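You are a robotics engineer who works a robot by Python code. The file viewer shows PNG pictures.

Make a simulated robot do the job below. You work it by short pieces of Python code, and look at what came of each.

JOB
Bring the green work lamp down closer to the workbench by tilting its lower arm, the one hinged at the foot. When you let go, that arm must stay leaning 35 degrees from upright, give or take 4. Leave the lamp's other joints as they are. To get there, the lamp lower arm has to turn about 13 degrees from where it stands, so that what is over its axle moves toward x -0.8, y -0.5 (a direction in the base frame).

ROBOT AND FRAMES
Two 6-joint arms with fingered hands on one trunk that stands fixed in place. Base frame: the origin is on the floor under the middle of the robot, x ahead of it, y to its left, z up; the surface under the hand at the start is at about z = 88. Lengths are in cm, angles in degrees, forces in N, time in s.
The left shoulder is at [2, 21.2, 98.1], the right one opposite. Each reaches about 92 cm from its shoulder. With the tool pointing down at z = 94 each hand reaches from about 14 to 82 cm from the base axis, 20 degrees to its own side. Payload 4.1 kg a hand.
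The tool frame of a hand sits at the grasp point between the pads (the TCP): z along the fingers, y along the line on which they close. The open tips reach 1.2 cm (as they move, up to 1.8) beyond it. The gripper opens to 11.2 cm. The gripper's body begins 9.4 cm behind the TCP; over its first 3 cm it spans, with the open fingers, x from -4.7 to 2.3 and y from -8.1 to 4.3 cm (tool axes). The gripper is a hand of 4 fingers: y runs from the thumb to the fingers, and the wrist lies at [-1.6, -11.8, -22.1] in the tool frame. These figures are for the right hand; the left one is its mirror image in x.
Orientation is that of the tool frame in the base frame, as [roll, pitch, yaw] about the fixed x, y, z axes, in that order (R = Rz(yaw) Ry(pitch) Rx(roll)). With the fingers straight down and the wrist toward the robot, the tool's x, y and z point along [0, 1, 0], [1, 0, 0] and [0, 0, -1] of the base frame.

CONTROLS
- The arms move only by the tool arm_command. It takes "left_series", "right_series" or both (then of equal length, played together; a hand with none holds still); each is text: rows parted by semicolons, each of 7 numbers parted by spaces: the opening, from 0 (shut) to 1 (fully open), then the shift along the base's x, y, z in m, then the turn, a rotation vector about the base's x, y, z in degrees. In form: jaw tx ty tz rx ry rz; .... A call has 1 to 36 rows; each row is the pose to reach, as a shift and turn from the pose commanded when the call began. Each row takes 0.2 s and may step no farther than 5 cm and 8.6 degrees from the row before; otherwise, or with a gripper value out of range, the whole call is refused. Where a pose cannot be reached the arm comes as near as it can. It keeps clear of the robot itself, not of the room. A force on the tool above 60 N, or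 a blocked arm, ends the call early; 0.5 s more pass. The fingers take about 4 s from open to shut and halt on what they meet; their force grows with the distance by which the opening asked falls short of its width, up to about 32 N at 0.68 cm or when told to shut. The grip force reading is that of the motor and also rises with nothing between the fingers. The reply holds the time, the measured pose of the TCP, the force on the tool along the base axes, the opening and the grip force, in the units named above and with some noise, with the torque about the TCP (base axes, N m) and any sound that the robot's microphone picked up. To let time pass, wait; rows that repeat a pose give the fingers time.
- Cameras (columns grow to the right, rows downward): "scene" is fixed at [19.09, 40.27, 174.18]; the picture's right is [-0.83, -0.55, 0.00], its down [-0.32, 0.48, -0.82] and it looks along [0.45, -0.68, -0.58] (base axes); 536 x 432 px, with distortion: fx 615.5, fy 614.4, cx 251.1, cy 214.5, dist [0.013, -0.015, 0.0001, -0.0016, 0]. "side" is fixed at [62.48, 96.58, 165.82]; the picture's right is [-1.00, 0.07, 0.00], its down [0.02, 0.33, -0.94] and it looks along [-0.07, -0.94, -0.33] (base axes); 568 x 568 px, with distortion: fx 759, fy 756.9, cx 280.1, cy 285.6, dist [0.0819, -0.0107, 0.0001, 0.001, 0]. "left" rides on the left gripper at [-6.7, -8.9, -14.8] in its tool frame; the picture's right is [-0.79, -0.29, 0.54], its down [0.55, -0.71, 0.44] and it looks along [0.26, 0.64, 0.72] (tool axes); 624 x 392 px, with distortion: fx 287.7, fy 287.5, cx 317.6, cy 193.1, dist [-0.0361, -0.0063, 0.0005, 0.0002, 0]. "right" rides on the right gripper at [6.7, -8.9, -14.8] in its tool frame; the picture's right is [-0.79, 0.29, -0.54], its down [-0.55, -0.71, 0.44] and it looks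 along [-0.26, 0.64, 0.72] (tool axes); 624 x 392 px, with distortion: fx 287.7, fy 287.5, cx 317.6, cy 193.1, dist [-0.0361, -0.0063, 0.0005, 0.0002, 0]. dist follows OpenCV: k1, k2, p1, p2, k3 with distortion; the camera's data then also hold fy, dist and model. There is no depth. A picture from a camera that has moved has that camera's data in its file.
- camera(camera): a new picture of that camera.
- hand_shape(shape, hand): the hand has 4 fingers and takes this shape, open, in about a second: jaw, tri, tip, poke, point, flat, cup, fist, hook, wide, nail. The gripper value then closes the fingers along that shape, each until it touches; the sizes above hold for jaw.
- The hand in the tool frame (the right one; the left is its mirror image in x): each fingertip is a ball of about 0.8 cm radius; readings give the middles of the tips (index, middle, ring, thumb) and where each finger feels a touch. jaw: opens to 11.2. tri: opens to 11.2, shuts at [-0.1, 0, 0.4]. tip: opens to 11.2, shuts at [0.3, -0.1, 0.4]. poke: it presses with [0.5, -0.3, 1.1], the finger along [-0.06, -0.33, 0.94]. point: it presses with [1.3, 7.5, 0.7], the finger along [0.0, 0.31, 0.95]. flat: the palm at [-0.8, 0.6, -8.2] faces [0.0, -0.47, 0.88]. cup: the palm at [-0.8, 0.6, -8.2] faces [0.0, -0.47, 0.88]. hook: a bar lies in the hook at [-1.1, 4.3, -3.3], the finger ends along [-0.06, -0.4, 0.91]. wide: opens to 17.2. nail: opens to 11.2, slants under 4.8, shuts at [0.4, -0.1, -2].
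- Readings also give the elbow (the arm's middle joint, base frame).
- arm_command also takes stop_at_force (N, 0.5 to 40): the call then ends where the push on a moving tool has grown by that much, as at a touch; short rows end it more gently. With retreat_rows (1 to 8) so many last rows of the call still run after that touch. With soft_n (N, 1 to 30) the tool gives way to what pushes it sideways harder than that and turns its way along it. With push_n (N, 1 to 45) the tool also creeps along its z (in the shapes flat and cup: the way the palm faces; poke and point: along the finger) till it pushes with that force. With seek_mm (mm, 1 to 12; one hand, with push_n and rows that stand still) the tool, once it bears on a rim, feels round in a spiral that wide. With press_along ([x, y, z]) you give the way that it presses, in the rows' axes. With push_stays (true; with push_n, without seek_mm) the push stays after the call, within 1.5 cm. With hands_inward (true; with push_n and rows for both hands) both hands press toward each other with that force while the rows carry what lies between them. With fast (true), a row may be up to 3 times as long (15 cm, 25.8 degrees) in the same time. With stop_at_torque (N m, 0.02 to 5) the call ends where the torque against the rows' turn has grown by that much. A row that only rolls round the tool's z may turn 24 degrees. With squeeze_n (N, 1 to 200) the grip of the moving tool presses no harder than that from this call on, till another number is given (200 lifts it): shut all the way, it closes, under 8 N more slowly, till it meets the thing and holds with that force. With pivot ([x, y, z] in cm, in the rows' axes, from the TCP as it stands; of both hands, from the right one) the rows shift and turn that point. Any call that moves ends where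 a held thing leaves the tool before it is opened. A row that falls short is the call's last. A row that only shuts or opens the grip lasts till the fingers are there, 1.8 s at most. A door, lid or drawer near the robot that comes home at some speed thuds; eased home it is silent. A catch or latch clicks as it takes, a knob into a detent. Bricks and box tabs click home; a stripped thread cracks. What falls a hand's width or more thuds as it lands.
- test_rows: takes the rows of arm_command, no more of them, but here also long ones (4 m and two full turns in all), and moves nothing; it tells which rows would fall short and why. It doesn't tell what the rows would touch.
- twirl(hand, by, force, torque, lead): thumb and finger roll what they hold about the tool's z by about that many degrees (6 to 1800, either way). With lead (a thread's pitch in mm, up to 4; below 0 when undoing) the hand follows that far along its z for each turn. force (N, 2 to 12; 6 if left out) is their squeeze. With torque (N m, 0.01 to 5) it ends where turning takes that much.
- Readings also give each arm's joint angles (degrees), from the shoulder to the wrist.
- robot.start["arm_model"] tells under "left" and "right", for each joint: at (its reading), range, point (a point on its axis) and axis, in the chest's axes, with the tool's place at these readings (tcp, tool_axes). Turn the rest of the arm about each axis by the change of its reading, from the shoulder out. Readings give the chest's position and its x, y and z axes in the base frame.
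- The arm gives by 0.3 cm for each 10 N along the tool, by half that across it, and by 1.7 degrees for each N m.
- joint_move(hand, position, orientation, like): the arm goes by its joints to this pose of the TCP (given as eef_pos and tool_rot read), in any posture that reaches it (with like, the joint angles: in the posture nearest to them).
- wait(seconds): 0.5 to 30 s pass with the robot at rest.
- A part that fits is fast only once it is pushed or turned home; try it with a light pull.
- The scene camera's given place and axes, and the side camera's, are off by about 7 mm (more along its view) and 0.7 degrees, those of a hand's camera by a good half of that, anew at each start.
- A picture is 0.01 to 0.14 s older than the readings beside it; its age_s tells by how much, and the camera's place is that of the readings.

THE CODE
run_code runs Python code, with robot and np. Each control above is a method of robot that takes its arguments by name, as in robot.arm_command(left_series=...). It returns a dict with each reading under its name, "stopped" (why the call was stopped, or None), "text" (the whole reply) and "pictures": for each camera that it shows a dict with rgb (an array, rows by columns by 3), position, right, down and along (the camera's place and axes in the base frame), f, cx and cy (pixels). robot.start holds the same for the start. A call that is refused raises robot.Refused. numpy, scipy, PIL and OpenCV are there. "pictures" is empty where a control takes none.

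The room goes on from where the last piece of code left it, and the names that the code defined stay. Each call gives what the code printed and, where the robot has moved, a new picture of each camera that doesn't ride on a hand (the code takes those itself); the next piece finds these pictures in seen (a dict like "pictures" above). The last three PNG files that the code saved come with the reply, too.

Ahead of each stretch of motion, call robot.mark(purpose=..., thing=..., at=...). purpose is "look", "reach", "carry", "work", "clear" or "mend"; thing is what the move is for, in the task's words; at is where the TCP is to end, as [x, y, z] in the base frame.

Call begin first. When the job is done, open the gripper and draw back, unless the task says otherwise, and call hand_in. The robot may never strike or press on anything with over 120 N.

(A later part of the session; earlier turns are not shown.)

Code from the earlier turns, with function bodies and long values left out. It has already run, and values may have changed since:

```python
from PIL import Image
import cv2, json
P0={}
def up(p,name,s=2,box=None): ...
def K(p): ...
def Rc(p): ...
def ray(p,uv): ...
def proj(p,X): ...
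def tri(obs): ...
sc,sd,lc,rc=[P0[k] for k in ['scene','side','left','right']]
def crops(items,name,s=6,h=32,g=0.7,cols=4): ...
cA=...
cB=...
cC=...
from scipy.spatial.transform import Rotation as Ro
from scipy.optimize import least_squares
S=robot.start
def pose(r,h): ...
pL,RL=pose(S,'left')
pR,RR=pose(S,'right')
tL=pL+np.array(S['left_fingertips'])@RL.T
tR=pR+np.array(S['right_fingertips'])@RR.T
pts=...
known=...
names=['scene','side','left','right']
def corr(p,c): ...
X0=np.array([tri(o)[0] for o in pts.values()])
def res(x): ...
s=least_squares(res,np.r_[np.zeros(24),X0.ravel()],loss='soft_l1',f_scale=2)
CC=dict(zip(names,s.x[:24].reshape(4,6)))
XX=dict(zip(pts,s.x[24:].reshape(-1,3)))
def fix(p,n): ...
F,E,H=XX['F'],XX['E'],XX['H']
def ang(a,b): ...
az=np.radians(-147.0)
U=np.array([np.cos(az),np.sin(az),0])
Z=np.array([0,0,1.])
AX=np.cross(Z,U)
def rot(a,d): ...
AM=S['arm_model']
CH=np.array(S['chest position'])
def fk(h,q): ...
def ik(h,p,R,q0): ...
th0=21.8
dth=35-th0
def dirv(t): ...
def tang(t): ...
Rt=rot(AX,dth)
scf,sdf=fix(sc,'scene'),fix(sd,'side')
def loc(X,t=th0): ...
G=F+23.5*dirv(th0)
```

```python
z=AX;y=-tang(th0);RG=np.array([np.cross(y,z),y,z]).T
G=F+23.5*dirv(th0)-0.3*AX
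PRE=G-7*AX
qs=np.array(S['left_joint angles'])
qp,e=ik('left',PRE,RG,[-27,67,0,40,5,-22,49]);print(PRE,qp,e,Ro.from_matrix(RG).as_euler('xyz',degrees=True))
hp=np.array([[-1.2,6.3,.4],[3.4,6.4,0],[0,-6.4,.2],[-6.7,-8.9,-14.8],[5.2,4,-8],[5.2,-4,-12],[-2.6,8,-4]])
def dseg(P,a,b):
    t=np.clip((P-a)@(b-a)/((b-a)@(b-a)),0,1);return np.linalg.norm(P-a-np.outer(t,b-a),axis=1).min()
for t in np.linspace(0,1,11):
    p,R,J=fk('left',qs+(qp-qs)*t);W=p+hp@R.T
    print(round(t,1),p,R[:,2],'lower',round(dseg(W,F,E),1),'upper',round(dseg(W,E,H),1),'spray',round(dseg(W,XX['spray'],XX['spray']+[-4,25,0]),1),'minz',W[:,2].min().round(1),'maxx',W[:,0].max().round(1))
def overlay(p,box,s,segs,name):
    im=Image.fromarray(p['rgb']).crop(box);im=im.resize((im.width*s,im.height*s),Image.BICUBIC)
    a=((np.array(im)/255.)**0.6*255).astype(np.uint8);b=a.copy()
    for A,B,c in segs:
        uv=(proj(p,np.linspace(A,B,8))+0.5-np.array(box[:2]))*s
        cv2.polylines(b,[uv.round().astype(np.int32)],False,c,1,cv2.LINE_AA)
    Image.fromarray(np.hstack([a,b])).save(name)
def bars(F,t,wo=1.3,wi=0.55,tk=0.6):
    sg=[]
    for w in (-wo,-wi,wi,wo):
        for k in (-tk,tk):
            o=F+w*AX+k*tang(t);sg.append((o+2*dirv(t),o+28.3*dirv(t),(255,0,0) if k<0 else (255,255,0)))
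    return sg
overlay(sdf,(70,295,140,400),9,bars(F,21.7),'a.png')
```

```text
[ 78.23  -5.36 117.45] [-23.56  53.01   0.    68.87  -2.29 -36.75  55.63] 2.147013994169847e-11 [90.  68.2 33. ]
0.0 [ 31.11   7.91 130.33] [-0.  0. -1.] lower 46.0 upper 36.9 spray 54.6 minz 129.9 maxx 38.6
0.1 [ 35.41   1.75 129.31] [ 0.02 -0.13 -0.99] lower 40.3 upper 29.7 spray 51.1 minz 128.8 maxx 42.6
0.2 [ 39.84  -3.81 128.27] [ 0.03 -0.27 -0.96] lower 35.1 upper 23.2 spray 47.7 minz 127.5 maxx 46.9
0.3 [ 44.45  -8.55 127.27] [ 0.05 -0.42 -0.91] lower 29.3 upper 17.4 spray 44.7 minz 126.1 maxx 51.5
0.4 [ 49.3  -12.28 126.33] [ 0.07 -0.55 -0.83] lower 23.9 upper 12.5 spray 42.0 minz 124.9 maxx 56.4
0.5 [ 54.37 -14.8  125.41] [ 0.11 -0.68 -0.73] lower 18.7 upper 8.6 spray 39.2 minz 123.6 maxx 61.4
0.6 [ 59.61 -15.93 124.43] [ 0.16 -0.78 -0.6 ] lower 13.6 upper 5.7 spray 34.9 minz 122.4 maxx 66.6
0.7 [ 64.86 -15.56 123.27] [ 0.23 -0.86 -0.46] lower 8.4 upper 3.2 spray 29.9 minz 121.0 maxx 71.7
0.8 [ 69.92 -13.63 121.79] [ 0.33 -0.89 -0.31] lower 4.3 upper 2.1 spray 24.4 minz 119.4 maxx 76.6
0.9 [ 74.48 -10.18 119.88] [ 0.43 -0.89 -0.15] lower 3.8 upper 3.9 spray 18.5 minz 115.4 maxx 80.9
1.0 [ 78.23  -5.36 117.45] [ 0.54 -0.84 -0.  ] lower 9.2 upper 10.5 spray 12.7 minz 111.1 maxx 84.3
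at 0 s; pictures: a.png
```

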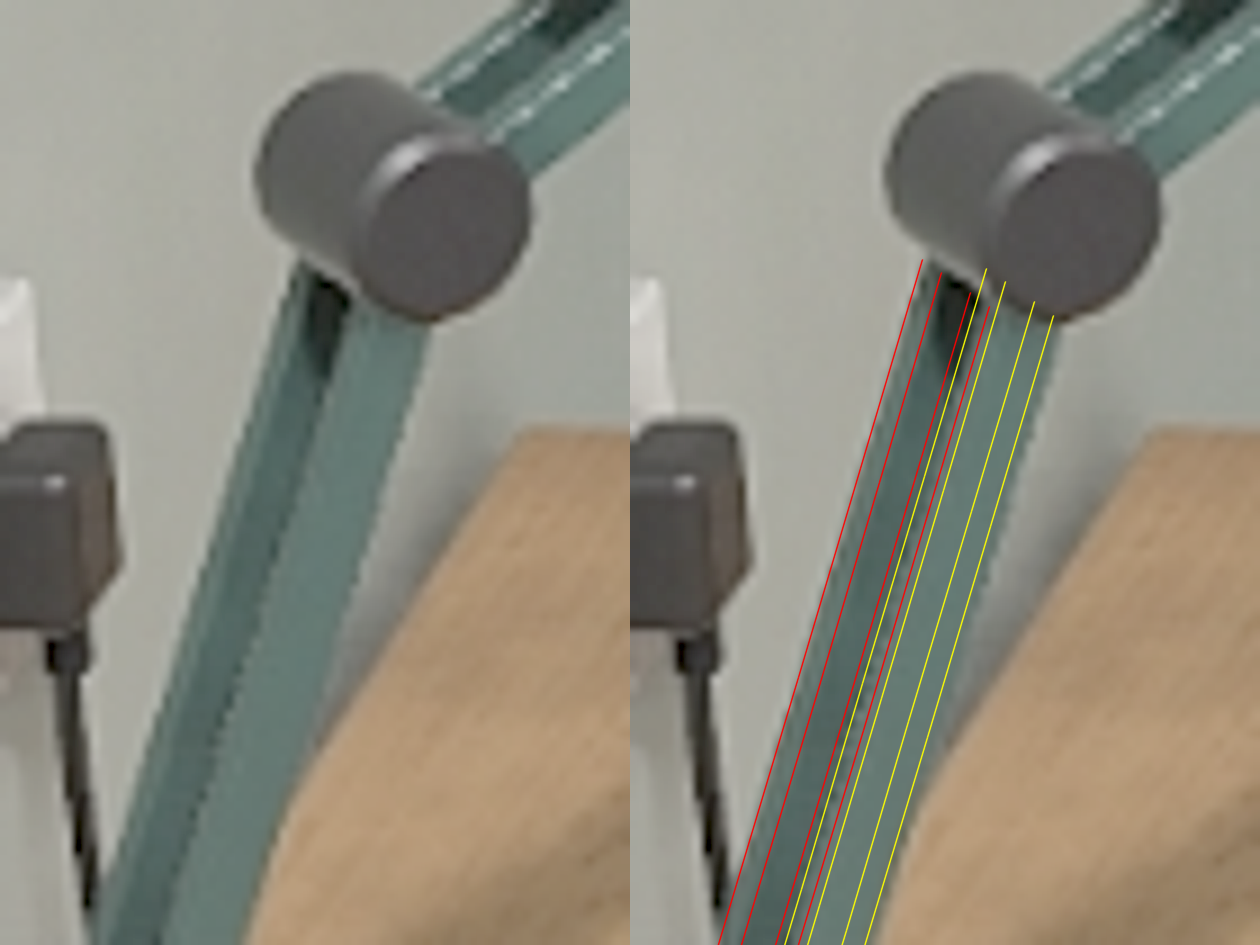

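```python
def ikpos(h,p,q):
    q=np.array(q,float)
    def f(x):
        qq=q.copy();qq[[0,1,3]]=x;return fk(h,qq)[0]-p
    s=least_squares(f,q[[0,1,3]]);q[[0,1,3]]=s.x;return q
def rows(path,p0,R0):
    return '; '.join(' '.join(['%.3f'%j]+['%.5f'%v for v in (p-p0)/100]+['%.3f'%v for v in Ro.from_matrix(R@R0.T).as_rotvec(degrees=True)]) for j,p,R in path)
p_s,R_s,_=fk('left',AM['left']['at'])
B=np.array([p_s,p_s+[18,-1,-3],PRE-11*AX,PRE]);N=22
path=[];q=qs.copy();pp,Rp=p_s,R_s
for i in range(1,N+1):
    u=i/N;t=0.35*u+0.65*(3*u*u-2*u**3)
    p=(1-t)**3*B[0]+3*(1-t)**2*t*B[1]+3*(1-t)*t*t*B[2]+t**3*B[3]
    q[4:]=qs[4:]+(qp[4:]-qs[4:])*t;q=ikpos('left',p,q)
    p,R,J=fk('left',q);W=p+hp@R.T
    path.append((1-0.45*u,p,R))
    print(i,p,q.round(),'step',np.linalg.norm(p-pp).round(1),np.degrees(Ro.from_matrix(R@Rp.T).magnitude()).round(1),'lamp',round(min(dseg(W,F,E),dseg(W,E,H)),1),'spray',round(dseg(W,XX['spray'],XX['spray']+[-4,25,0]),1),'minz',W[:,2].min().round(1),J[5].round())
    pp,Rp=p,R
ser=rows(path,pL,RL)
print(robot.test_rows(left_series=ser)['text'])
full=path+[(0.4,G,RG)]+[(0.1,F+rot(AX,d)@(G-F),rot(AX,d)@RG) for d in (5,10,15)]
print(robot.test_rows(left_series=rows(full,pL,RL))['text'])
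```

```text
1 [ 32.18   7.87 130.15] [-64.   3.   0.  80. -37.  89.  48.] step 1.1 2.1 lamp 36.4 spray 53.6 minz 129.8 [ 21.  12. 152.]
2 [ 33.67   7.78 129.87] [-61.   3.   0.  81. -37.  85.  48.] step 1.5 2.8 lamp 35.7 spray 52.1 minz 129.6 [ 22.  13. 152.]
3 [ 35.55   7.65 129.49] [-58.   3.   0.  81. -35.  81.  48.] step 1.9 3.3 lamp 34.8 spray 50.2 minz 129.1 [ 24.  14. 151.]
4 [ 37.78   7.47 128.99] [-54.   4.   0.  82. -34.  76.  49.] step 2.3 3.7 lamp 33.8 spray 48.0 minz 128.5 [ 26.  14. 150.]
5 [ 40.33   7.25 128.37] [-50.   4.   0.  82. -32.  70.  49.] step 2.6 4.1 lamp 32.6 spray 45.5 minz 127.8 [ 28.  15. 149.]
6 [ 43.15   6.96 127.63] [-46.   5.   0.  83. -31.  64.  49.] step 2.9 4.3 lamp 31.3 spray 42.7 minz 127.0 [ 30.  16. 147.]
7 [ 46.19   6.61 126.78] [-42.   7.   0.  83. -29.  57.  50.] step 3.2 4.6 lamp 29.9 spray 39.6 minz 126.0 [ 33.  17. 145.]
8 [ 49.38   6.18 125.85] [-38.   9.   0.  84. -27.  50.  50.] step 3.4 4.8 lamp 28.3 spray 36.4 minz 125.0 [ 35.  17. 143.]
9 [ 52.65   5.67 124.85] [-35.  11.   0.  84. -25.  43.  51.] step 3.5 5.0 lamp 26.2 spray 33.1 minz 123.8 [ 38.  18. 141.]
10 [ 55.94   5.06 123.81] [-32.  14.   0.  84. -22.  35.  51.] step 3.5 5.1 lamp 24.1 spray 29.8 minz 122.7 [ 40.  18. 139.]
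11 [ 59.17   4.37 122.77] [-29.  17.   0.  84. -20.  27.  52.] step 3.5 5.2 lamp 22.0 spray 26.6 minz 121.5 [ 43.  18. 136.]
12 [ 62.26   3.59 121.76] [-27.  21.   0.  84. -18.  20.  52.] step 3.3 5.3 lamp 19.9 spray 23.5 minz 120.4 [ 45.  18. 133.]
13 [ 65.17   2.72 120.82] [-25.  24.   0.  83. -16.  12.  53.] step 3.2 5.3 lamp 17.9 spray 20.7 minz 119.3 [ 47.  18. 130.]
14 [ 67.82   1.79 119.97] [-24.  28.   0.  82. -14.   5.  53.] step 2.9 5.3 lamp 16.1 spray 18.2 minz 118.3 [ 49.  17. 127.]
15 [ 70.19   0.79 119.24] [-23.  32.   0.  81. -12.  -3.  54.] step 2.7 5.2 lamp 14.6 spray 16.2 minz 117.5 [ 51.  16. 125.]
16 [ 72.24  -0.24 118.64] [-22.  36.   0.  80. -10.  -9.  54.] step 2.4 5.1 lamp 13.3 spray 14.8 minz 116.8 [ 52.  15. 122.]
17 [ 73.96  -1.27 118.18] [-22.  39.   0.  78.  -8. -16.  54.] step 2.1 4.9 lamp 12.2 spray 13.9 minz 115.8 [ 54.  14. 120.]
18 [ 75.36  -2.29 117.85] [-22.  43.   0.  76.  -7. -21.  55.] step 1.8 4.6 lamp 11.3 spray 13.4 minz 114.4 [ 55.  12. 117.]
19 [ 76.45  -3.24 117.63] [-23.  46.   0.  74.  -5. -26.  55.] step 1.5 4.2 lamp 10.6 spray 13.4 minz 113.3 [ 56.  11. 115.]
20 [ 77.27  -4.1  117.51] [-23.  49.   0.  72.  -4. -31.  55.] step 1.2 3.7 lamp 10.0 spray 13.3 minz 112.4 [ 57.  10. 114.]
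21 [ 77.85  -4.81 117.46] [-23.  51.   0.  70.  -3. -34.  55.] step 0.9 3.1 lamp 9.5 spray 12.9 minz 111.6 [ 57.   8. 113.]
22 [ 78.23  -5.36 117.45] [-24.  53.   0.  69.  -2. -37.  56.] step 0.7 2.4 lamp 9.2 spray 12.7 minz 111.1 [ 57.   8. 112.]
every row is in reach
left fingertips at the last pose, as now bent (base frame): [[83.1, -2.8, 120.9], [83.9, -2.3, 118.8], [84.4, -1.5, 116.7], [73.4, -8.8, 115.1]]
every row is in reach
left fingertips at the last pose, as now bent (base frame): [[81.5, -12.2, 119.2], [82.7, -11.4, 117.4], [83.6, -10.3, 115.6], [73.4, -17.1, 110.6]]
at 0 s; pictures: scene, side
```

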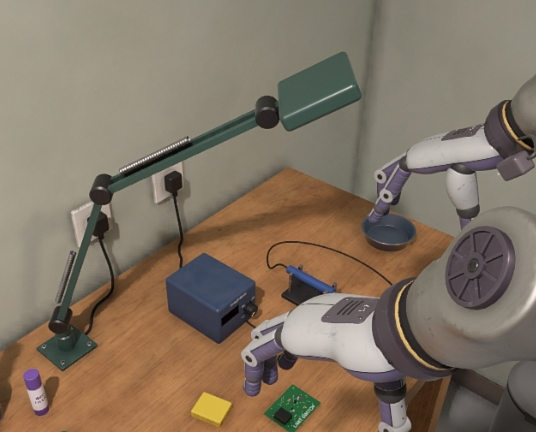

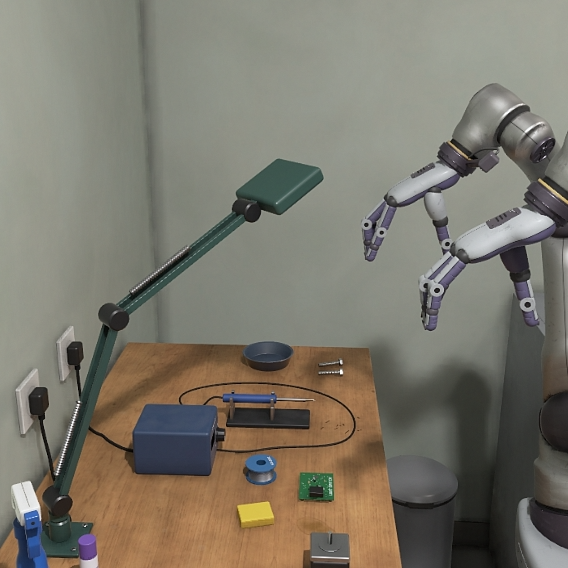

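```python
robot.mark(purpose='reach',thing='lamp lower arm',at=G.round(1).tolist())
r=robot.arm_command(left_series=ser);print(r['text'])
cur=(PRE.copy(),RG.copy())
L1=robot.camera(camera='left')['pictures']['left']
up(L1,'a.png',2)
L1f=fix(L1,'left');print(proj(L1f,[F,E,H,G]))
```

```text
clock: 4.9
left_eef_pos: [78.25, -5.41, 117.47]
left_tool_rot: [89.9, 68.2, 32.7]
left_contact_force: [0.2, -1.1, -0.3]
left_torque: [-0.01, -0.05, 0.0]
left_width: 6.17
left_grip_force: 0.1
left_shape: jaw
left_fingertips: [[-0.95, 3.72, 0.54], [1.07, 3.74, 0.39], [3.13, 4.0, 0.03], [0.06, -4.02, 0.37]]
left_joint angles: [-23.5, 53.1, 0.0, 68.5, -2.6, -36.5, 55.9]
left_elbow: [31.25, 15.89, 120.61]
right_eef_pos: [33.33, -20.53, 130.31]
right_tool_rot: [-180.0, 0.0, 81.1]
right_contact_force: [-0.4, -1.4, 0.5]
right_torque: [-0.01, -0.01, -0.03]
right_width: 11.17
right_grip_force: 0.1
right_shape: jaw
right_fingertips: [[1.17, 6.27, 0.43], [-1.13, 6.39, 0.37], [-3.4, 6.38, 0.07], [0.04, -6.42, 0.14]]
right_joint angles: [-54.3, -3.6, 0.0, 82.2, -44.2, 95.2, 49.8]
right_elbow: [2.73, -32.92, 133.64]
left joints allow a turn about the tool's z of: [70.0, -20.0]
chest position: [-0.01, -0.03, 98.08]
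chest axes: [[1.0, 0.0, 0.0], [0.0, 1.0, 0.0], [0.0, 0.0, 1.0]]
[[   180.92    383.27]
 [   438.42    236.47]
 [-21247.52  -2949.19]
 [   367.19    278.12]]
at 5 s; pictures: scene, side, a.png
```

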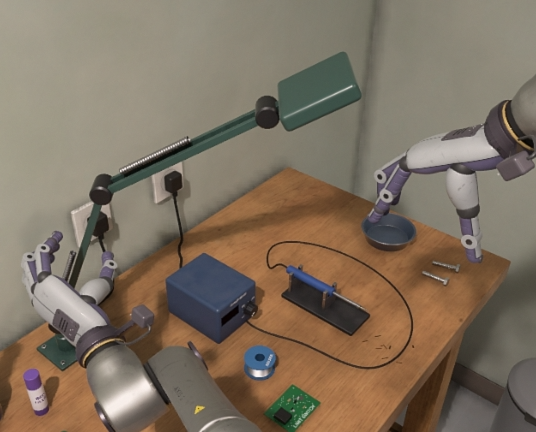

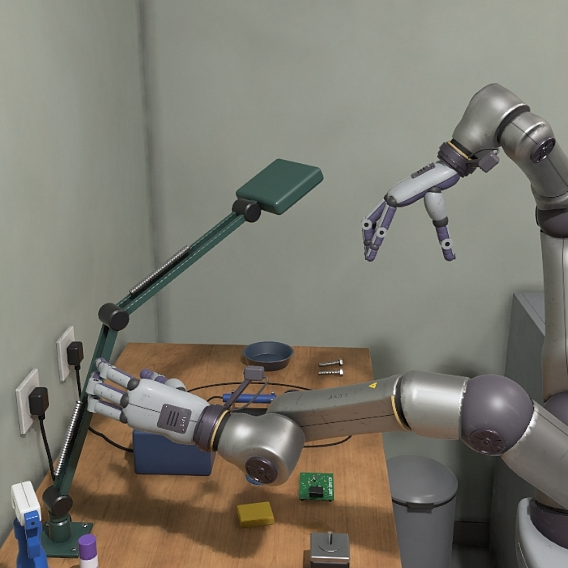

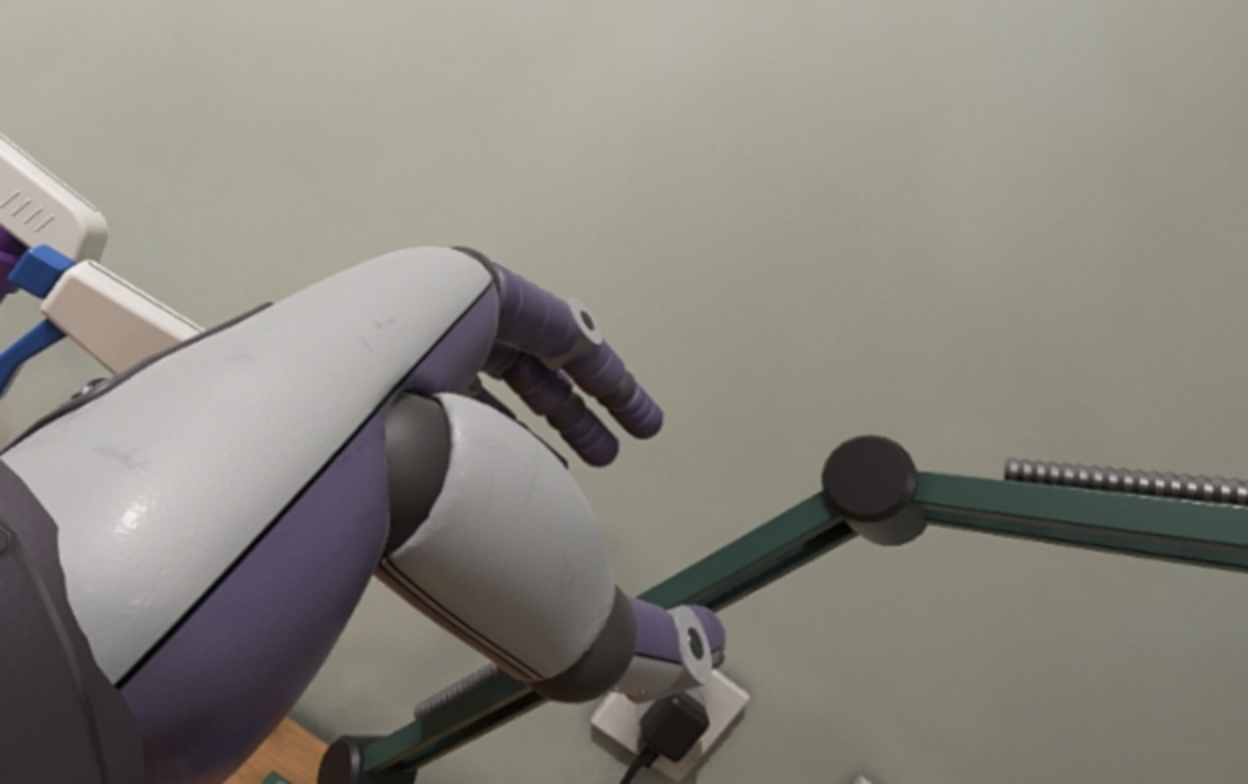

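```python
S1=dict(seen);r1=r
S1['scene']['name']='scene';S1['side']['name']='side';L1['name']='left'
R1=robot.camera(camera='right')['pictures']['right'];R1['name']='right'
p1,Rr1=pose(r1,'left');t1=p1+np.array(r1['left_fingertips'])@Rr1.T
print({k:v for k,v in L1.items() if k!='rgb'})
print(p1+Rr1@[-6.7,-8.9,-14.8], Rr1.T@Rc(L1).T, RL.T@Rc(lc).T)
for p in [L1,S1['scene'],S1['side'],R1]: print(p['name'],proj(fix(p,p['name']),t1).tolist())
cD=crops([(L1,(437,245)),(L1,(310,212)),(L1,(182,372)),(S1['scene'],(45,255)),(S1['scene'],(100,268)),(S1['side'],(108,385)),(lc,(300,190)),(lc,(315,20)),(lc,(360,365))],'a.png',s=7,h=32,cols=3)
up(R1,'b.png',2)
```

```text
{'position': array([ 61.23,   1.09, 120.4 ]), 'right': array([-0.18, -0.76,  0.63]), 'down': array([-0.14, -0.61, -0.78]), 'along': array([ 0.97, -0.23,  0.  ]), 'f': 287.7, 'cx': 317.6, 'cy': 193.1, 'fy': 287.5, 'dist': array([-0.04, -0.01,  0.  ,  0.  ,  0.  ]), 'model': 'radial', 'age_s': 0.024, 'name': 'left'}
[ 61.2    1.21 120.38] [[-0.79  0.56  0.26]
 [-0.29 -0.71  0.64]
 [ 0.54  0.43  0.72]] [[-0.79  0.55  0.26]
 [-0.29 -0.71  0.64]
 [ 0.54  0.44  0.72]]
left [[321.723061560639, 206.34389765482825], [298.8302786335544, 220.16456693120134], [274.0611146582464, 230.21994809421727], [346.8995065401414, 316.95576509968237]]
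scene [[58.00443763029841, 234.63920486430118], [54.74975313719389, 245.2748520261963], [49.50375866904159, 256.3033202640326], [108.08379965406661, 256.0156993545194]]
side [[98.98464240414012, 362.63326447922566], [95.26776635729783, 376.357657741034], [90.53014236597727, 390.76458533039516], [144.563404607608, 374.6837443256611]]
right [[248.87036247575338, -21.06501698033142], [243.0849790516337, -14.188407452262595], [236.36758806313892, -9.185149292160503], [248.44271498295242, 24.422569142871225]]
at 5 s; pictures: a.png, b.png
```

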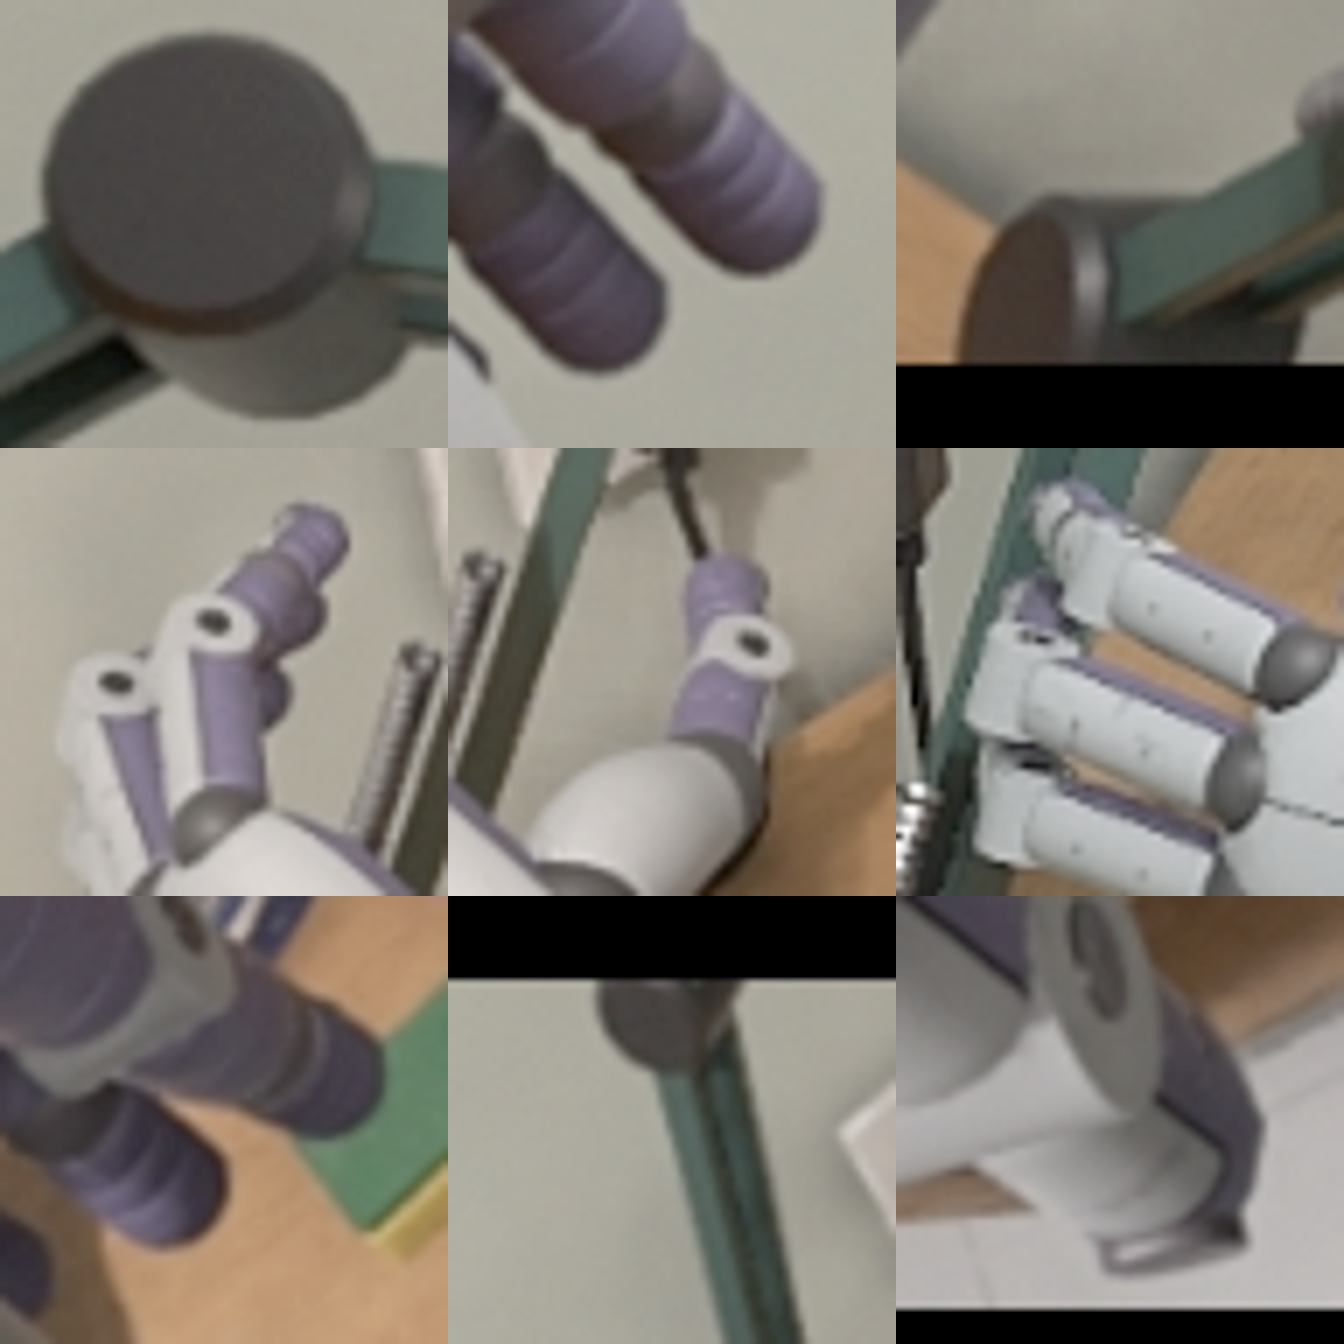

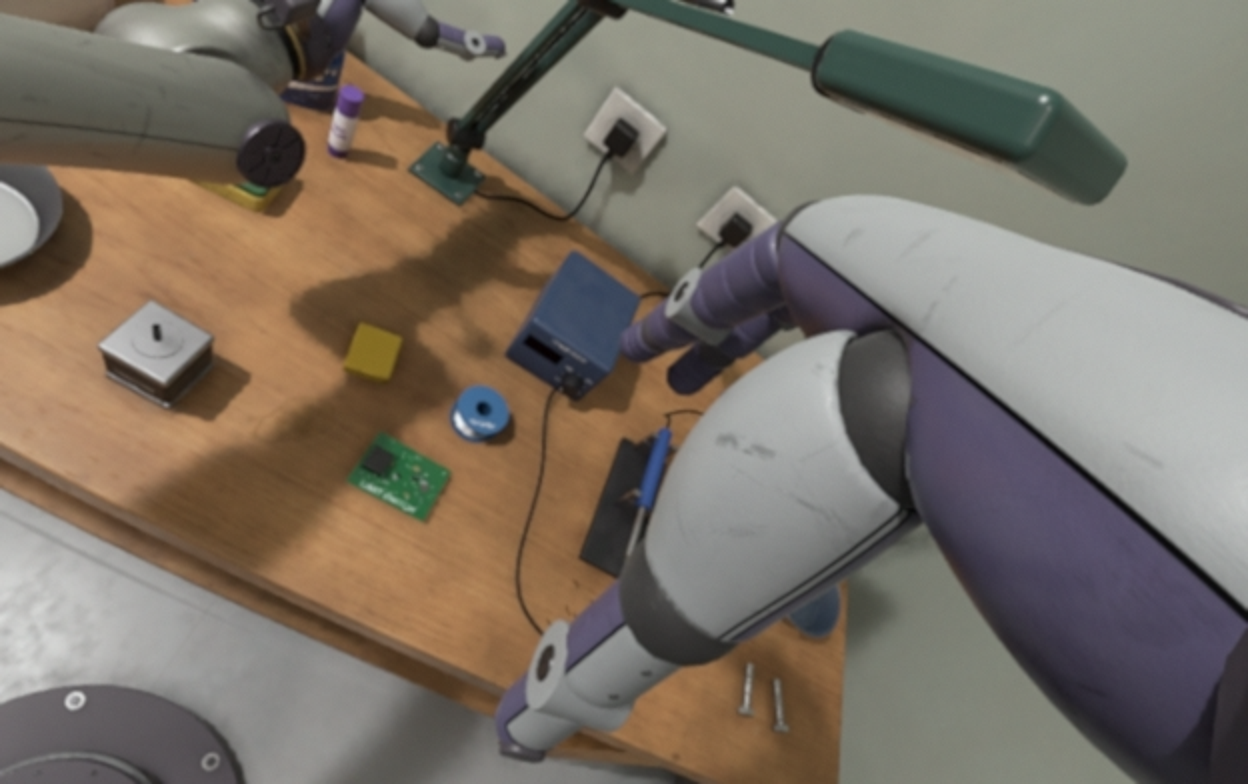

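```python
pts['E']=[(sc,(101,189)),(sd,(113.2,316.4)),cD(244,240)]
pts['Ef']=[(sc,(36.5+40+23.6,164.5+31.2)),(sd,(89.5+29.2,292.5+27.6)),cD(201,174)]
pts['F']=pts['F'][:4]+[cD(1135,318)]
known2=known+[(cD(755,205),t1[0]),(cD(600,310),t1[1]),(cD(315,538),t1[0]),(cD(293,612),t1[1]),(cD(257,692),t1[2]),(cD(727,592),t1[3]),(cD(1068,510),t1[0]),(cD(1038,604),t1[1]),(cD(322,1078),tL[0]),(cD(166,1188),tL[1]),((R1,(247.3,23)),t1[3])]
X0=np.array([tri(o)[0] for o in pts.values()])
def res(x):
    C=x[:24].reshape(4,6);X=x[30:].reshape(-1,3);d=x[24:30]
    cache={}
    def cam(p):
        if id(p) not in cache: cache[id(p)]=corr(p,C[names.index(p['name'])]+(d if p is L1 else 0))
        return cache[id(p)]
    r=[]
    for Xi,o in zip(X,pts.values()):
        for p,uv in o: r+=list((proj(cam(p),Xi)[0]-uv)/(1.0 if p is L1 else 0.5))
    for (p,uv),Xi in known2: r+=list((proj(cam(p),Xi)[0]-uv)/(1.5 if p['name']=='left' else 1.0))
    sg=np.array([[.5,.5,.8,.6,.6,.6]]*2+[[.3,.3,.4,.35,.35,.35]]*2)
    return np.r_[r,(C/sg).ravel(),d/[.06,.06,.06,.15,.15,.15]]
s=least_squares(res,np.r_[np.zeros(30),X0.ravel()],loss='soft_l1',f_scale=2)
CC=dict(zip(names,s.x[:24].reshape(4,6)));XX=dict(zip(pts,s.x[30:].reshape(-1,3)))
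print(CC,s.x[24:30]);print(XX);print(np.round(s.fun,1))
Fo=F.copy();F,E,H=XX['F'],XX['E'],XX['H']
for a,b in [(F,E),(E,H),(F,H),(XX['h2'],XX['h1'])]: print(ang(a,b))
print('in tool frame',(E-PRE)@RG,(F-PRE)@RG)
```

```text
{'scene': array([ 0.28, -0.34, -0.32,  0.34, -0.61, -0.1 ]), 'side': array([-0.05, -0.17,  0.44,  0.07, -0.02,  0.11]), 'left': array([-0.35, -0.31, -0.36,  0.06, -0.08, -0.13]), 'right': array([ 0.15,  0.56,  0.36, -0.02, -0.37,  0.23])} [-0.01 -0.02  0.   -0.01  0.07  0.04]
{'s1': array([87.22, -3.78, 88.82]), 's2': array([86.52, -9.49, 88.8 ]), 's3': array([92.87, -4.38, 88.86]), 'y1': array([ 62.1 , -12.05,  89.45]), 'y2': array([ 56.81, -12.81,  89.47]), 'y3': array([56.17, -8.54, 89.39]), 'y4': array([61.56, -7.75, 89.36]), 'p1': array([ 50.57, -22.25,  88.53]), 'p2': array([ 44.73, -21.58,  88.53]), 'p4': array([ 51.56, -14.49,  88.44]), 'p3': array([ 45.69, -13.67,  88.61]), 'b1': array([ 67.02, -23.23,  96.46]), 'glue': array([83.08,  4.86, 97.04]), 'F': array([89.76, -6.97, 95.36]), 'E': array([ 80.33, -13.15, 123.17]), 'H': array([ 59.6 , -26.57, 136.26]), 'h1': array([ 47.57, -27.75, 142.8 ]), 'h2': array([ 54.84, -23.02, 138.17]), 'h3': array([ 53.61, -36.99, 142.85]), 'spray': array([ 89.55,   9.75, 109.74]), 'Ef': array([ 79.27, -11.57, 123.21])}
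[ 0.3 -0.  -0.2  0.   0.7  0.  -0.3 -0.7 -0.1  0.3 -0.1 -0.3  0.6  0.
 -0.  -0.2  0.2  1.2  0.  -1.   0.5 -0.6 -1.1 -1.2  0.2  0.1  0.9  0.3
 -0.8  0.5 -0.2  0.  -0.4 -0.3 -0.3 -0.6 -0.7  1.2  0.1  0.6 -0.1 -0.5
 -1.4  0.4  1.   0.7 -0.5 -0.3  0.1 -0.1  0.3  0.3 -0.1  0.3  0.3  0.1
  0.5  0.4  0.2  0.2  0.7 -1.3  0.4 -1.  -0.2  0.8  1.  -0.1 -1.2 -1.1
  0.1 -0.1 -0.  -0.1 -0.   0.7  0.4 -0.2 -0.3 -0.2 -0.3 -0.  -0.2  0.6
  0.5  1.3  0.4  0.3 -2.9 -0.7  1.9  0.3 -0.7 -0.9  0.2 -0.1 -0.   1.2
 -0.1  0.8 -0.3  0.2 -0.4 -0.7  0.6  0.1 -0.3 -0.3 -0.2  0.6  2.6 -0.
 -0.4  0.2 -0.7 -1.2  0.   0.2 -0.1 -0.2 -0.2 -0.4  0.4  0.4 -0.   0.
  0.1  0.2 -0.1 -0.3 -0.1 -0.2  0.1  0.2  0.2  0.3 -0.3 -0.7 -0.4  0.2
  0.  -0.2  0.2  0.3  1.   0.4 -1.1 -0.9  0.1  1.  -0.3 -0.3  0.3 -0.4
  0.3 -0.7  0.5  0.3  0.1 -0.5 -0.1 -0.2 -0.2 -0.2 -0.3 -0.6  0.2  0.3
 -0.1  0.9  0.5  1.1  0.7  0.4 -0.8 -0.3  0.1  0.   0.6 -0.7 -0.4  0.6
 -1.  -0.2 -0.1 -0.3  0.6  0.1 -0.   0.2 -1.2 -1.  -0.9  0.2 -0.2 -0.4
  0.5  1.9  0.9 -0.1 -1.1  0.6 -0.1 -0.4  0.  -0.1  0.5  0.3]
[  30.01   22.08 -146.75]
[  27.95   62.08 -147.09]
[  54.47   41.34 -146.99]
[   9.83   61.92 -146.94]
in tool frame [-6.24 -0.18  7.69] [23.77 -0.04  7.64]
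at 5 s; pictures: none, as the robot has not moved
```

```python
th0=22.05
G=F+23.5*dirv(th0)-0.15*AX
path=[]
for u in np.linspace(0,1,7)[1:]:
    t=0.4*u+0.6*(3*u*u-2*u**3)
    path.append((0.55-0.22*u,PRE+(G-PRE)*t,RG))
path+=[(j,G,RG) for j in (0.27,0.21,0.15,0.0)]
robot.mark(purpose='reach',thing='lamp lower arm',at=G.round(1).tolist())
r=robot.arm_command(left_series=rows(path,*cur),squeeze_n=14)
def show(r): print('\n'.join(l for l in r['text'].split('\n') if not l.startswith(('right','chest'))))
show(r);print(G)
cur=(G.copy(),RG.copy());r2=r
L2=robot.camera(camera='left')['pictures']['left']
up(L2,'a.png',2)
```

```text
clock: 9.4
left_eef_pos: [82.43, -11.72, 117.21]
left_tool_rot: [90.2, 68.0, 33.1]
left_contact_force: [3.0, 2.1, 1.0]
left_mean force: [0.48, 0.55, 0.42]
left_torque: [-0.01, -0.11, 0.06]
left_width: 0.45
left_grip_force: 14.2
left_shape: jaw
left_fingertips: [[-0.68, 0.72, 0.39], [1.07, 0.81, 0.22], [2.9, 0.64, 0.05], [0.02, -0.91, 0.24]]
left_touch: [[-0.7, 0.36, 0.28], [1.13, 0.44, 0.73], [2.91, 0.38, -0.41], [-0.07, -0.55, -0.34]]
left_joint angles: [-26.9, 68.4, 0.0, 37.7, 5.1, -21.1, 48.6]
left_elbow: [34.05, 9.52, 112.98]
left joints allow a turn about the tool's z of: [30.0, 0.0]
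[ 82.28 -11.65 117.14]
at 9 s; pictures: scene, side, a.png
```

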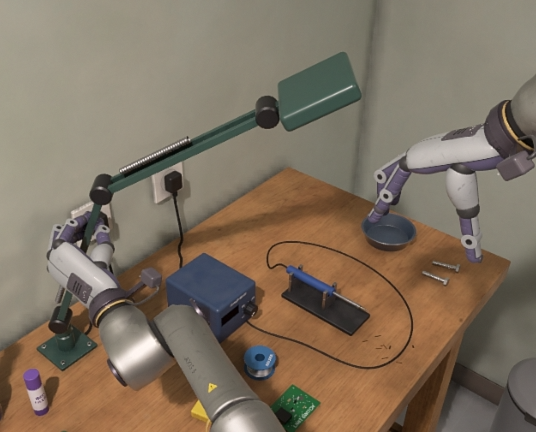

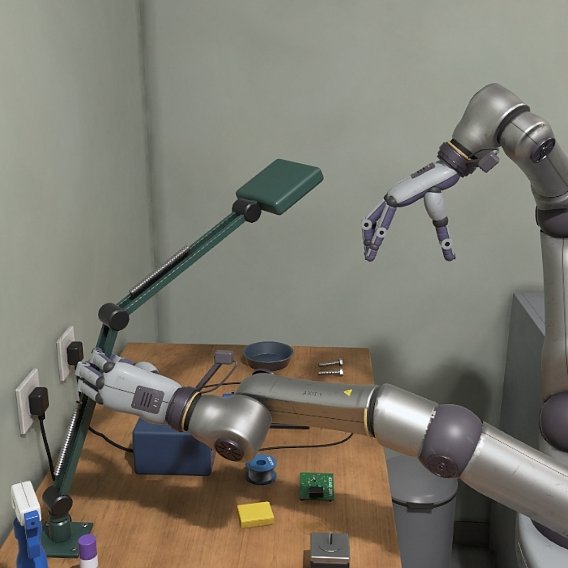

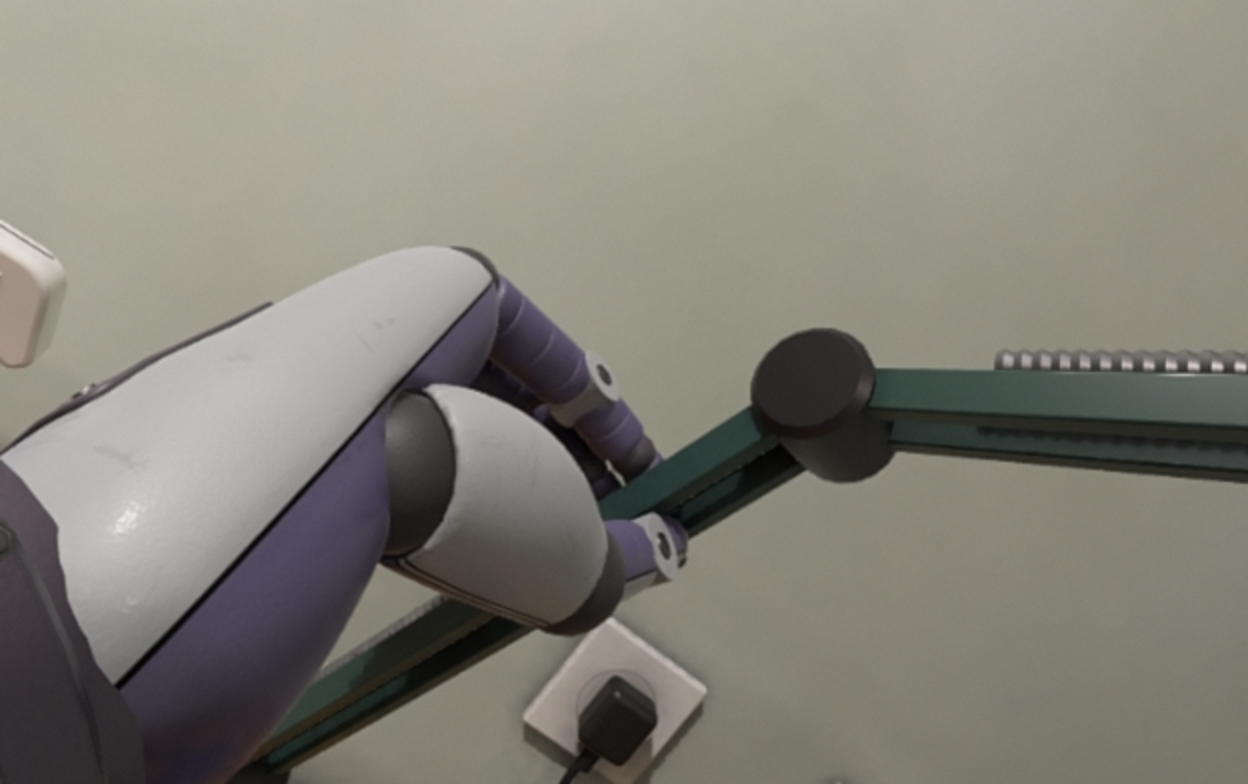

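```python
D=13.3
path=[]
for u in np.linspace(0,1,15)[1:]:
    t=0.5*u+0.5*(3*u*u-2*u**3);Q=rot(AX,D*t)
    path.append((0.0,F+Q@(G-F),Q@RG))
robot.mark(purpose='work',thing='lamp lower arm',at=path[-1][1].round(1).tolist())
r=robot.arm_command(left_series=rows(path,*cur),stop_at_force=28)
show(r);print(path[-1][1],r['stopped'])
cur=(path[-1][1].copy(),path[-1][2].copy());r3=r
L3=robot.camera(camera='left')['pictures']['left']
up(L3,'a.png',2)
```

```text
clock: 12.5
left_eef_pos: [78.35, -14.17, 114.75]
left_tool_rot: [89.8, 54.9, 32.9]
left_contact_force: [2.7, 4.2, 2.5]
left_torque: [-0.03, -0.09, 0.1]
left_width: 0.38
left_grip_force: 13.9
left_shape: jaw
left_fingertips: [[-0.68, 0.72, 0.39], [1.14, 0.83, 0.39], [2.82, 0.76, -0.04], [0.02, -0.91, 0.24]]
left_touch: [[-0.7, 0.49, 0.2], [1.08, 0.51, 0.79], [2.9, 0.58, -0.5], [0.01, -0.52, -0.36]]
left_joint angles: [-27.9, 65.4, 0.0, 56.9, -3.4, -43.3, 45.3]
left_elbow: [33.28, 9.93, 115.52]
left joints allow a turn about the tool's z of: [40.0, -30.0]
[ 78.28 -14.25 114.53] None
at 12 s; pictures: scene, side, a.png
```

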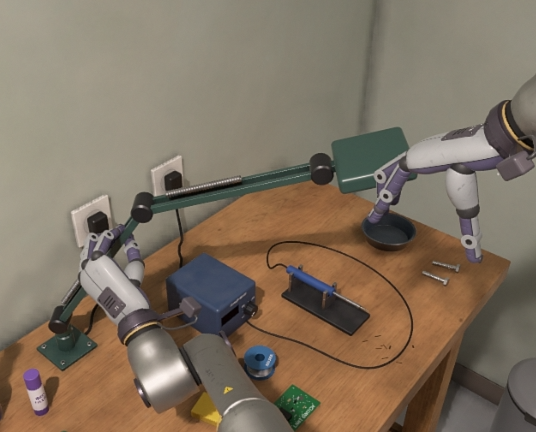

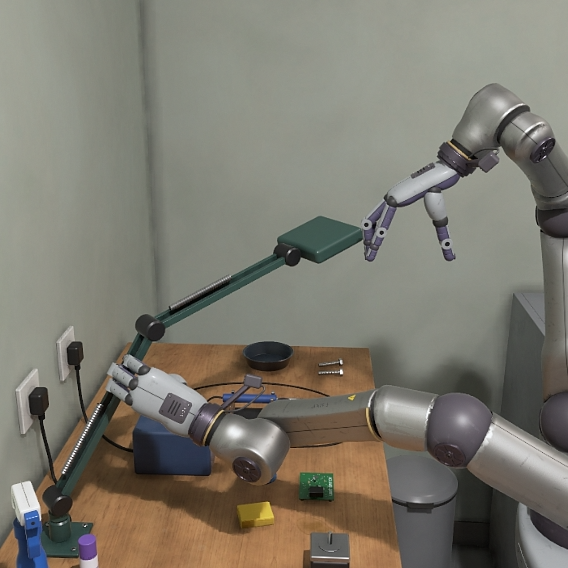

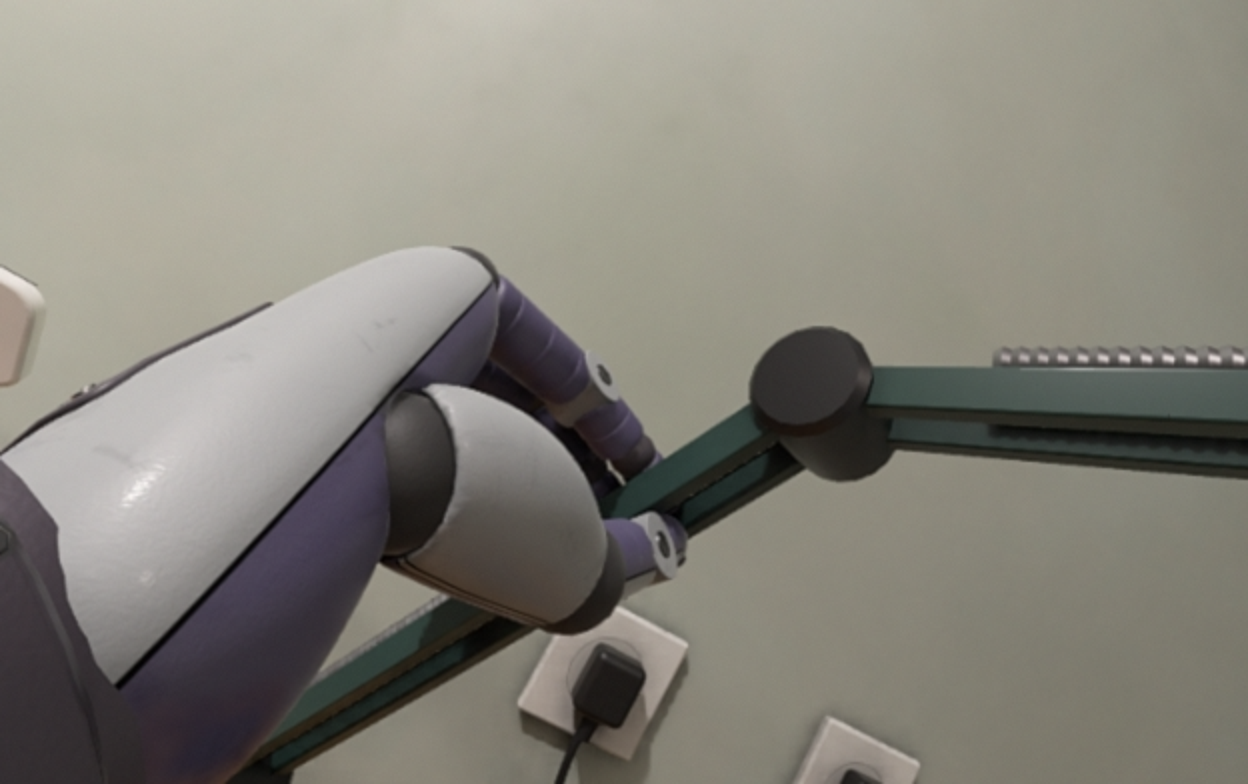

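```python
S3=dict(seen)
cE=crops([(S3['scene'],(142,207)),(S3['scene'],(321,168)),(S3['scene'],(345,176)),(S3['side'],(150,328)),(S3['side'],(287,254)),(S3['side'],(316,248))],'a.png',s=8,h=24,cols=3,g=0.6)
print(r3['right_contact_force'])
```

```text
[0.2, -0.2, -0.1]
at 12 s; pictures: a.png
```

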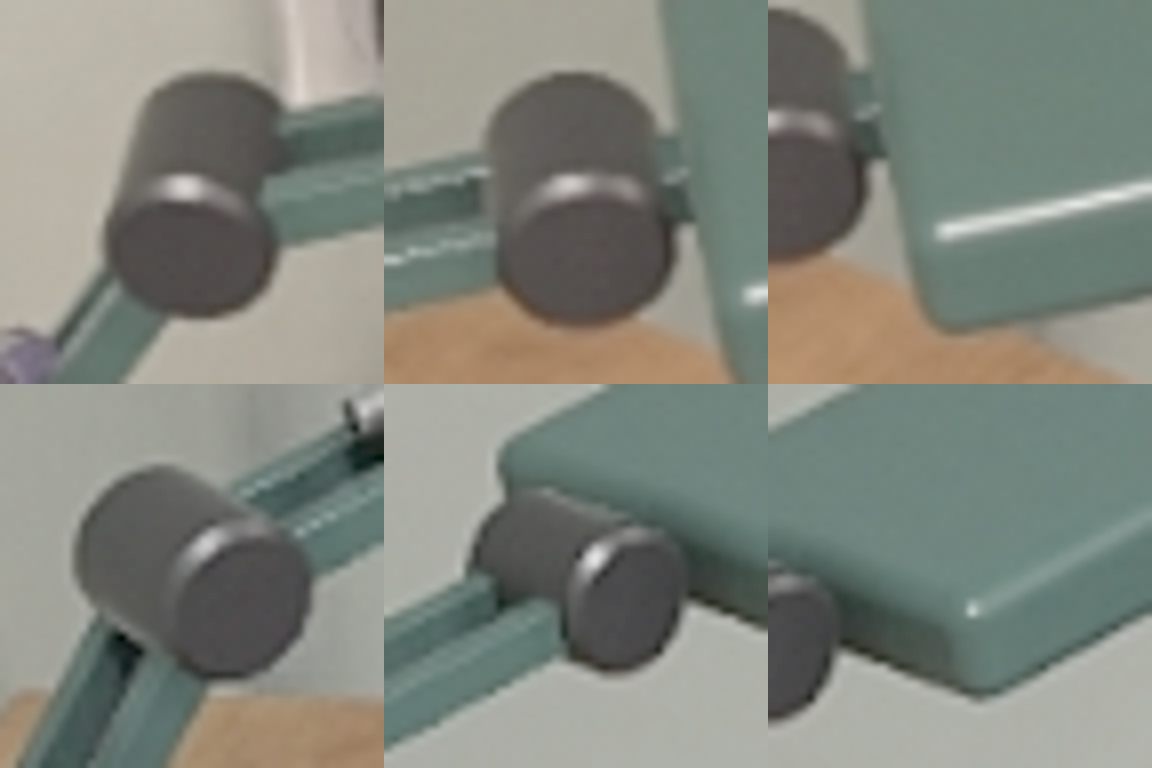

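```python
def T2(a,b): return tri([(fix(a[0],'scene'),a[1]),(fix(b[0],'side'),b[1])])
E3,e=T2(cE(196,195),cE(194,573));print(E3,e)
H3,e=T2(cE(580,199),cE(578,582));print(H3,e)
for a,b in [(F,E3),(E3,H3),(F,H3)]: print(ang(a,b))
print(T2(cE(938,234),cE(972,610)),F+rot(AX,12.8)@(XX['h2']-F))
```

```text
[ 75.25 -15.96 120.15] [array([0.1, 0.1]), array([-0.1, -0.1])]
[ 52.51 -30.71 127.28] [array([0.1, 0.2]), array([-0.1, -0.1])]
[  30.1    34.56 -148.21]
[  28.02   75.25 -147.05]
[  54.5    54.15 -147.5 ]
(array([ 47.6 , -27.35, 128.64]), [array([0.1, 0.1]), array([-0.1, -0.1])]) [ 47.68 -27.67 128.68]
at 12 s; pictures: none, as the robot has not moved
```

```python
G3,R3=cur
END=G3-14*AX+np.array([-8,0,7.])
robot.mark(purpose='clear',thing='lamp lower arm',at=END.round(1).tolist())
r=robot.arm_command(left_series=rows([(j,G3,R3) for j in (0.12,0.2,0.28,0.36)],*cur))
show(r)
S4={c:robot.camera(camera=c)['pictures'][c] for c in ['scene','side']}
def shift(a,b,uv,h=16):
    u,v=uv;g=lambda p:cv2.cvtColor(p['rgb'],cv2.COLOR_RGB2GRAY)
    n,_,_=cv2.calcOpticalFlowPyrLK(g(a),g(b),np.array([[uv]],np.float32),None,winSize=(2*h+1,2*h+1),maxLevel=1)
    return n[0,0]-uv
print(shift(S3['scene'],S4['scene'],(321,168)),shift(S3['side'],S4['side'],(287,254)))
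# retreat plan
q3=np.array(r['left_joint angles'])
B=np.array([G3,G3-7*AX,G3-12*AX+[-3,0,3],END]);N=12
back=[];q=q3
for i in range(1,N+1):
    u=i/N;t=0.35*u+0.65*(3*u*u-2*u**3)
    p=(1-t)**3*B[0]+3*(1-t)**2*t*B[1]+3*(1-t)*t*t*B[2]+t**3*B[3]
    R=rot(AX,-10*t*t)@R3;W=p+hp@R.T;q,e=ik('left',p,R,q)
    back.append((0.36+0.64*u,p,R))
    print(p,q.round(),round(e,2),'spray',round(dseg(W,XX['spray'],XX['spray']+[-4,25,0]),1),fk('left',q)[2][5])
print(robot.test_rows(left_series=rows(back,*cur))['text'])
```

```text
clock: 15.5
left_eef_pos: [78.35, -14.17, 114.75]
left_tool_rot: [89.8, 54.9, 32.9]
left_contact_force: [0.0, -0.4, -0.3]
left_mean force: [0.16, 0.27, 0.04]
left_torque: [0.02, -0.02, 0.01]
left_width: 3.89
left_grip_force: 0.0
left_shape: jaw
left_fingertips: [[-0.9, 2.8, 0.47], [1.07, 2.86, 0.42], [3.09, 2.92, 0.01], [-0.07, -2.89, 0.46]]
left_joint angles: [-27.9, 65.4, 0.0, 56.9, -3.4, -43.4, 45.3]
left_elbow: [33.28, 9.93, 115.52]
left joints allow a turn about the tool's z of: [40.0, -30.0]
[0.81 1.15] [0.44 0.58]
[ 77.79 -13.52 114.55] [-28.  64.   0.  61.  -4. -45.  45.] 0.0 spray 17.3 [ 58.41   0.29 106.4 ]
[ 77.   -12.43 114.63] [-27.  61.   0.  66.  -4. -48.  46.] 0.0 spray 17.0 [ 57.61   1.37 106.5 ]
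[ 75.92 -11.11 114.84] [-27.  58.   0.  71.  -5. -50.  46.] 0.0 spray 17.0 [ 56.5    2.68 106.75]
[ 74.58  -9.66 115.22] [-26.  55.   0.  77.  -5. -53.  47.] 0.0 spray 17.2 [ 55.11   4.1  107.2 ]
[ 73.03  -8.19 115.78] [-26.  51.   0.  83.  -5. -55.  47.] 0.0 spray 18.0 [ 53.48   5.51 107.87]
[ 71.32  -6.81 116.53] [-26.  47.   0.  89.  -4. -56.  47.] 0.0 spray 19.0 [ 51.65   6.82 108.77]
[ 69.52  -5.57 117.42] [-26.  43.   0.  94.  -3. -57.  48.] 0.0 spray 19.8 [ 49.72   7.96 109.86]
[ 67.74  -4.54 118.4 ] [-27.  40.   0.  99.  -2. -57.  48.] 0.0 spray 20.8 [ 47.78   8.9  111.06]
[ 66.06  -3.72 119.38] [-27.  36.   0. 102.  -0. -56.  48.] 0.0 spray 22.1 [ 45.95   9.61 112.29]
[ 64.58  -3.13 120.29] [-28.  33.   0. 105.   2. -55.  48.] 0.0 spray 23.4 [ 44.33  10.12 113.44]
[ 63.42  -2.73 121.03] [-29.  31.   0. 107.   3. -54.  48.] 0.0 spray 24.4 [ 43.04  10.43 114.38]
[ 62.65  -2.51 121.53] [-30.  29.   0. 108.   4. -54.  48.] 0.0 spray 25.2 [ 42.2   10.61 115.03]
every row is in reach
left fingertips at the last pose, as now bent (base frame): [[64.8, -1.7, 123.6], [65.5, -1.3, 121.7], [66.0, -0.4, 120.0], [60.8, -4.3, 120.3]]
at 16 s; pictures: scene, side
```

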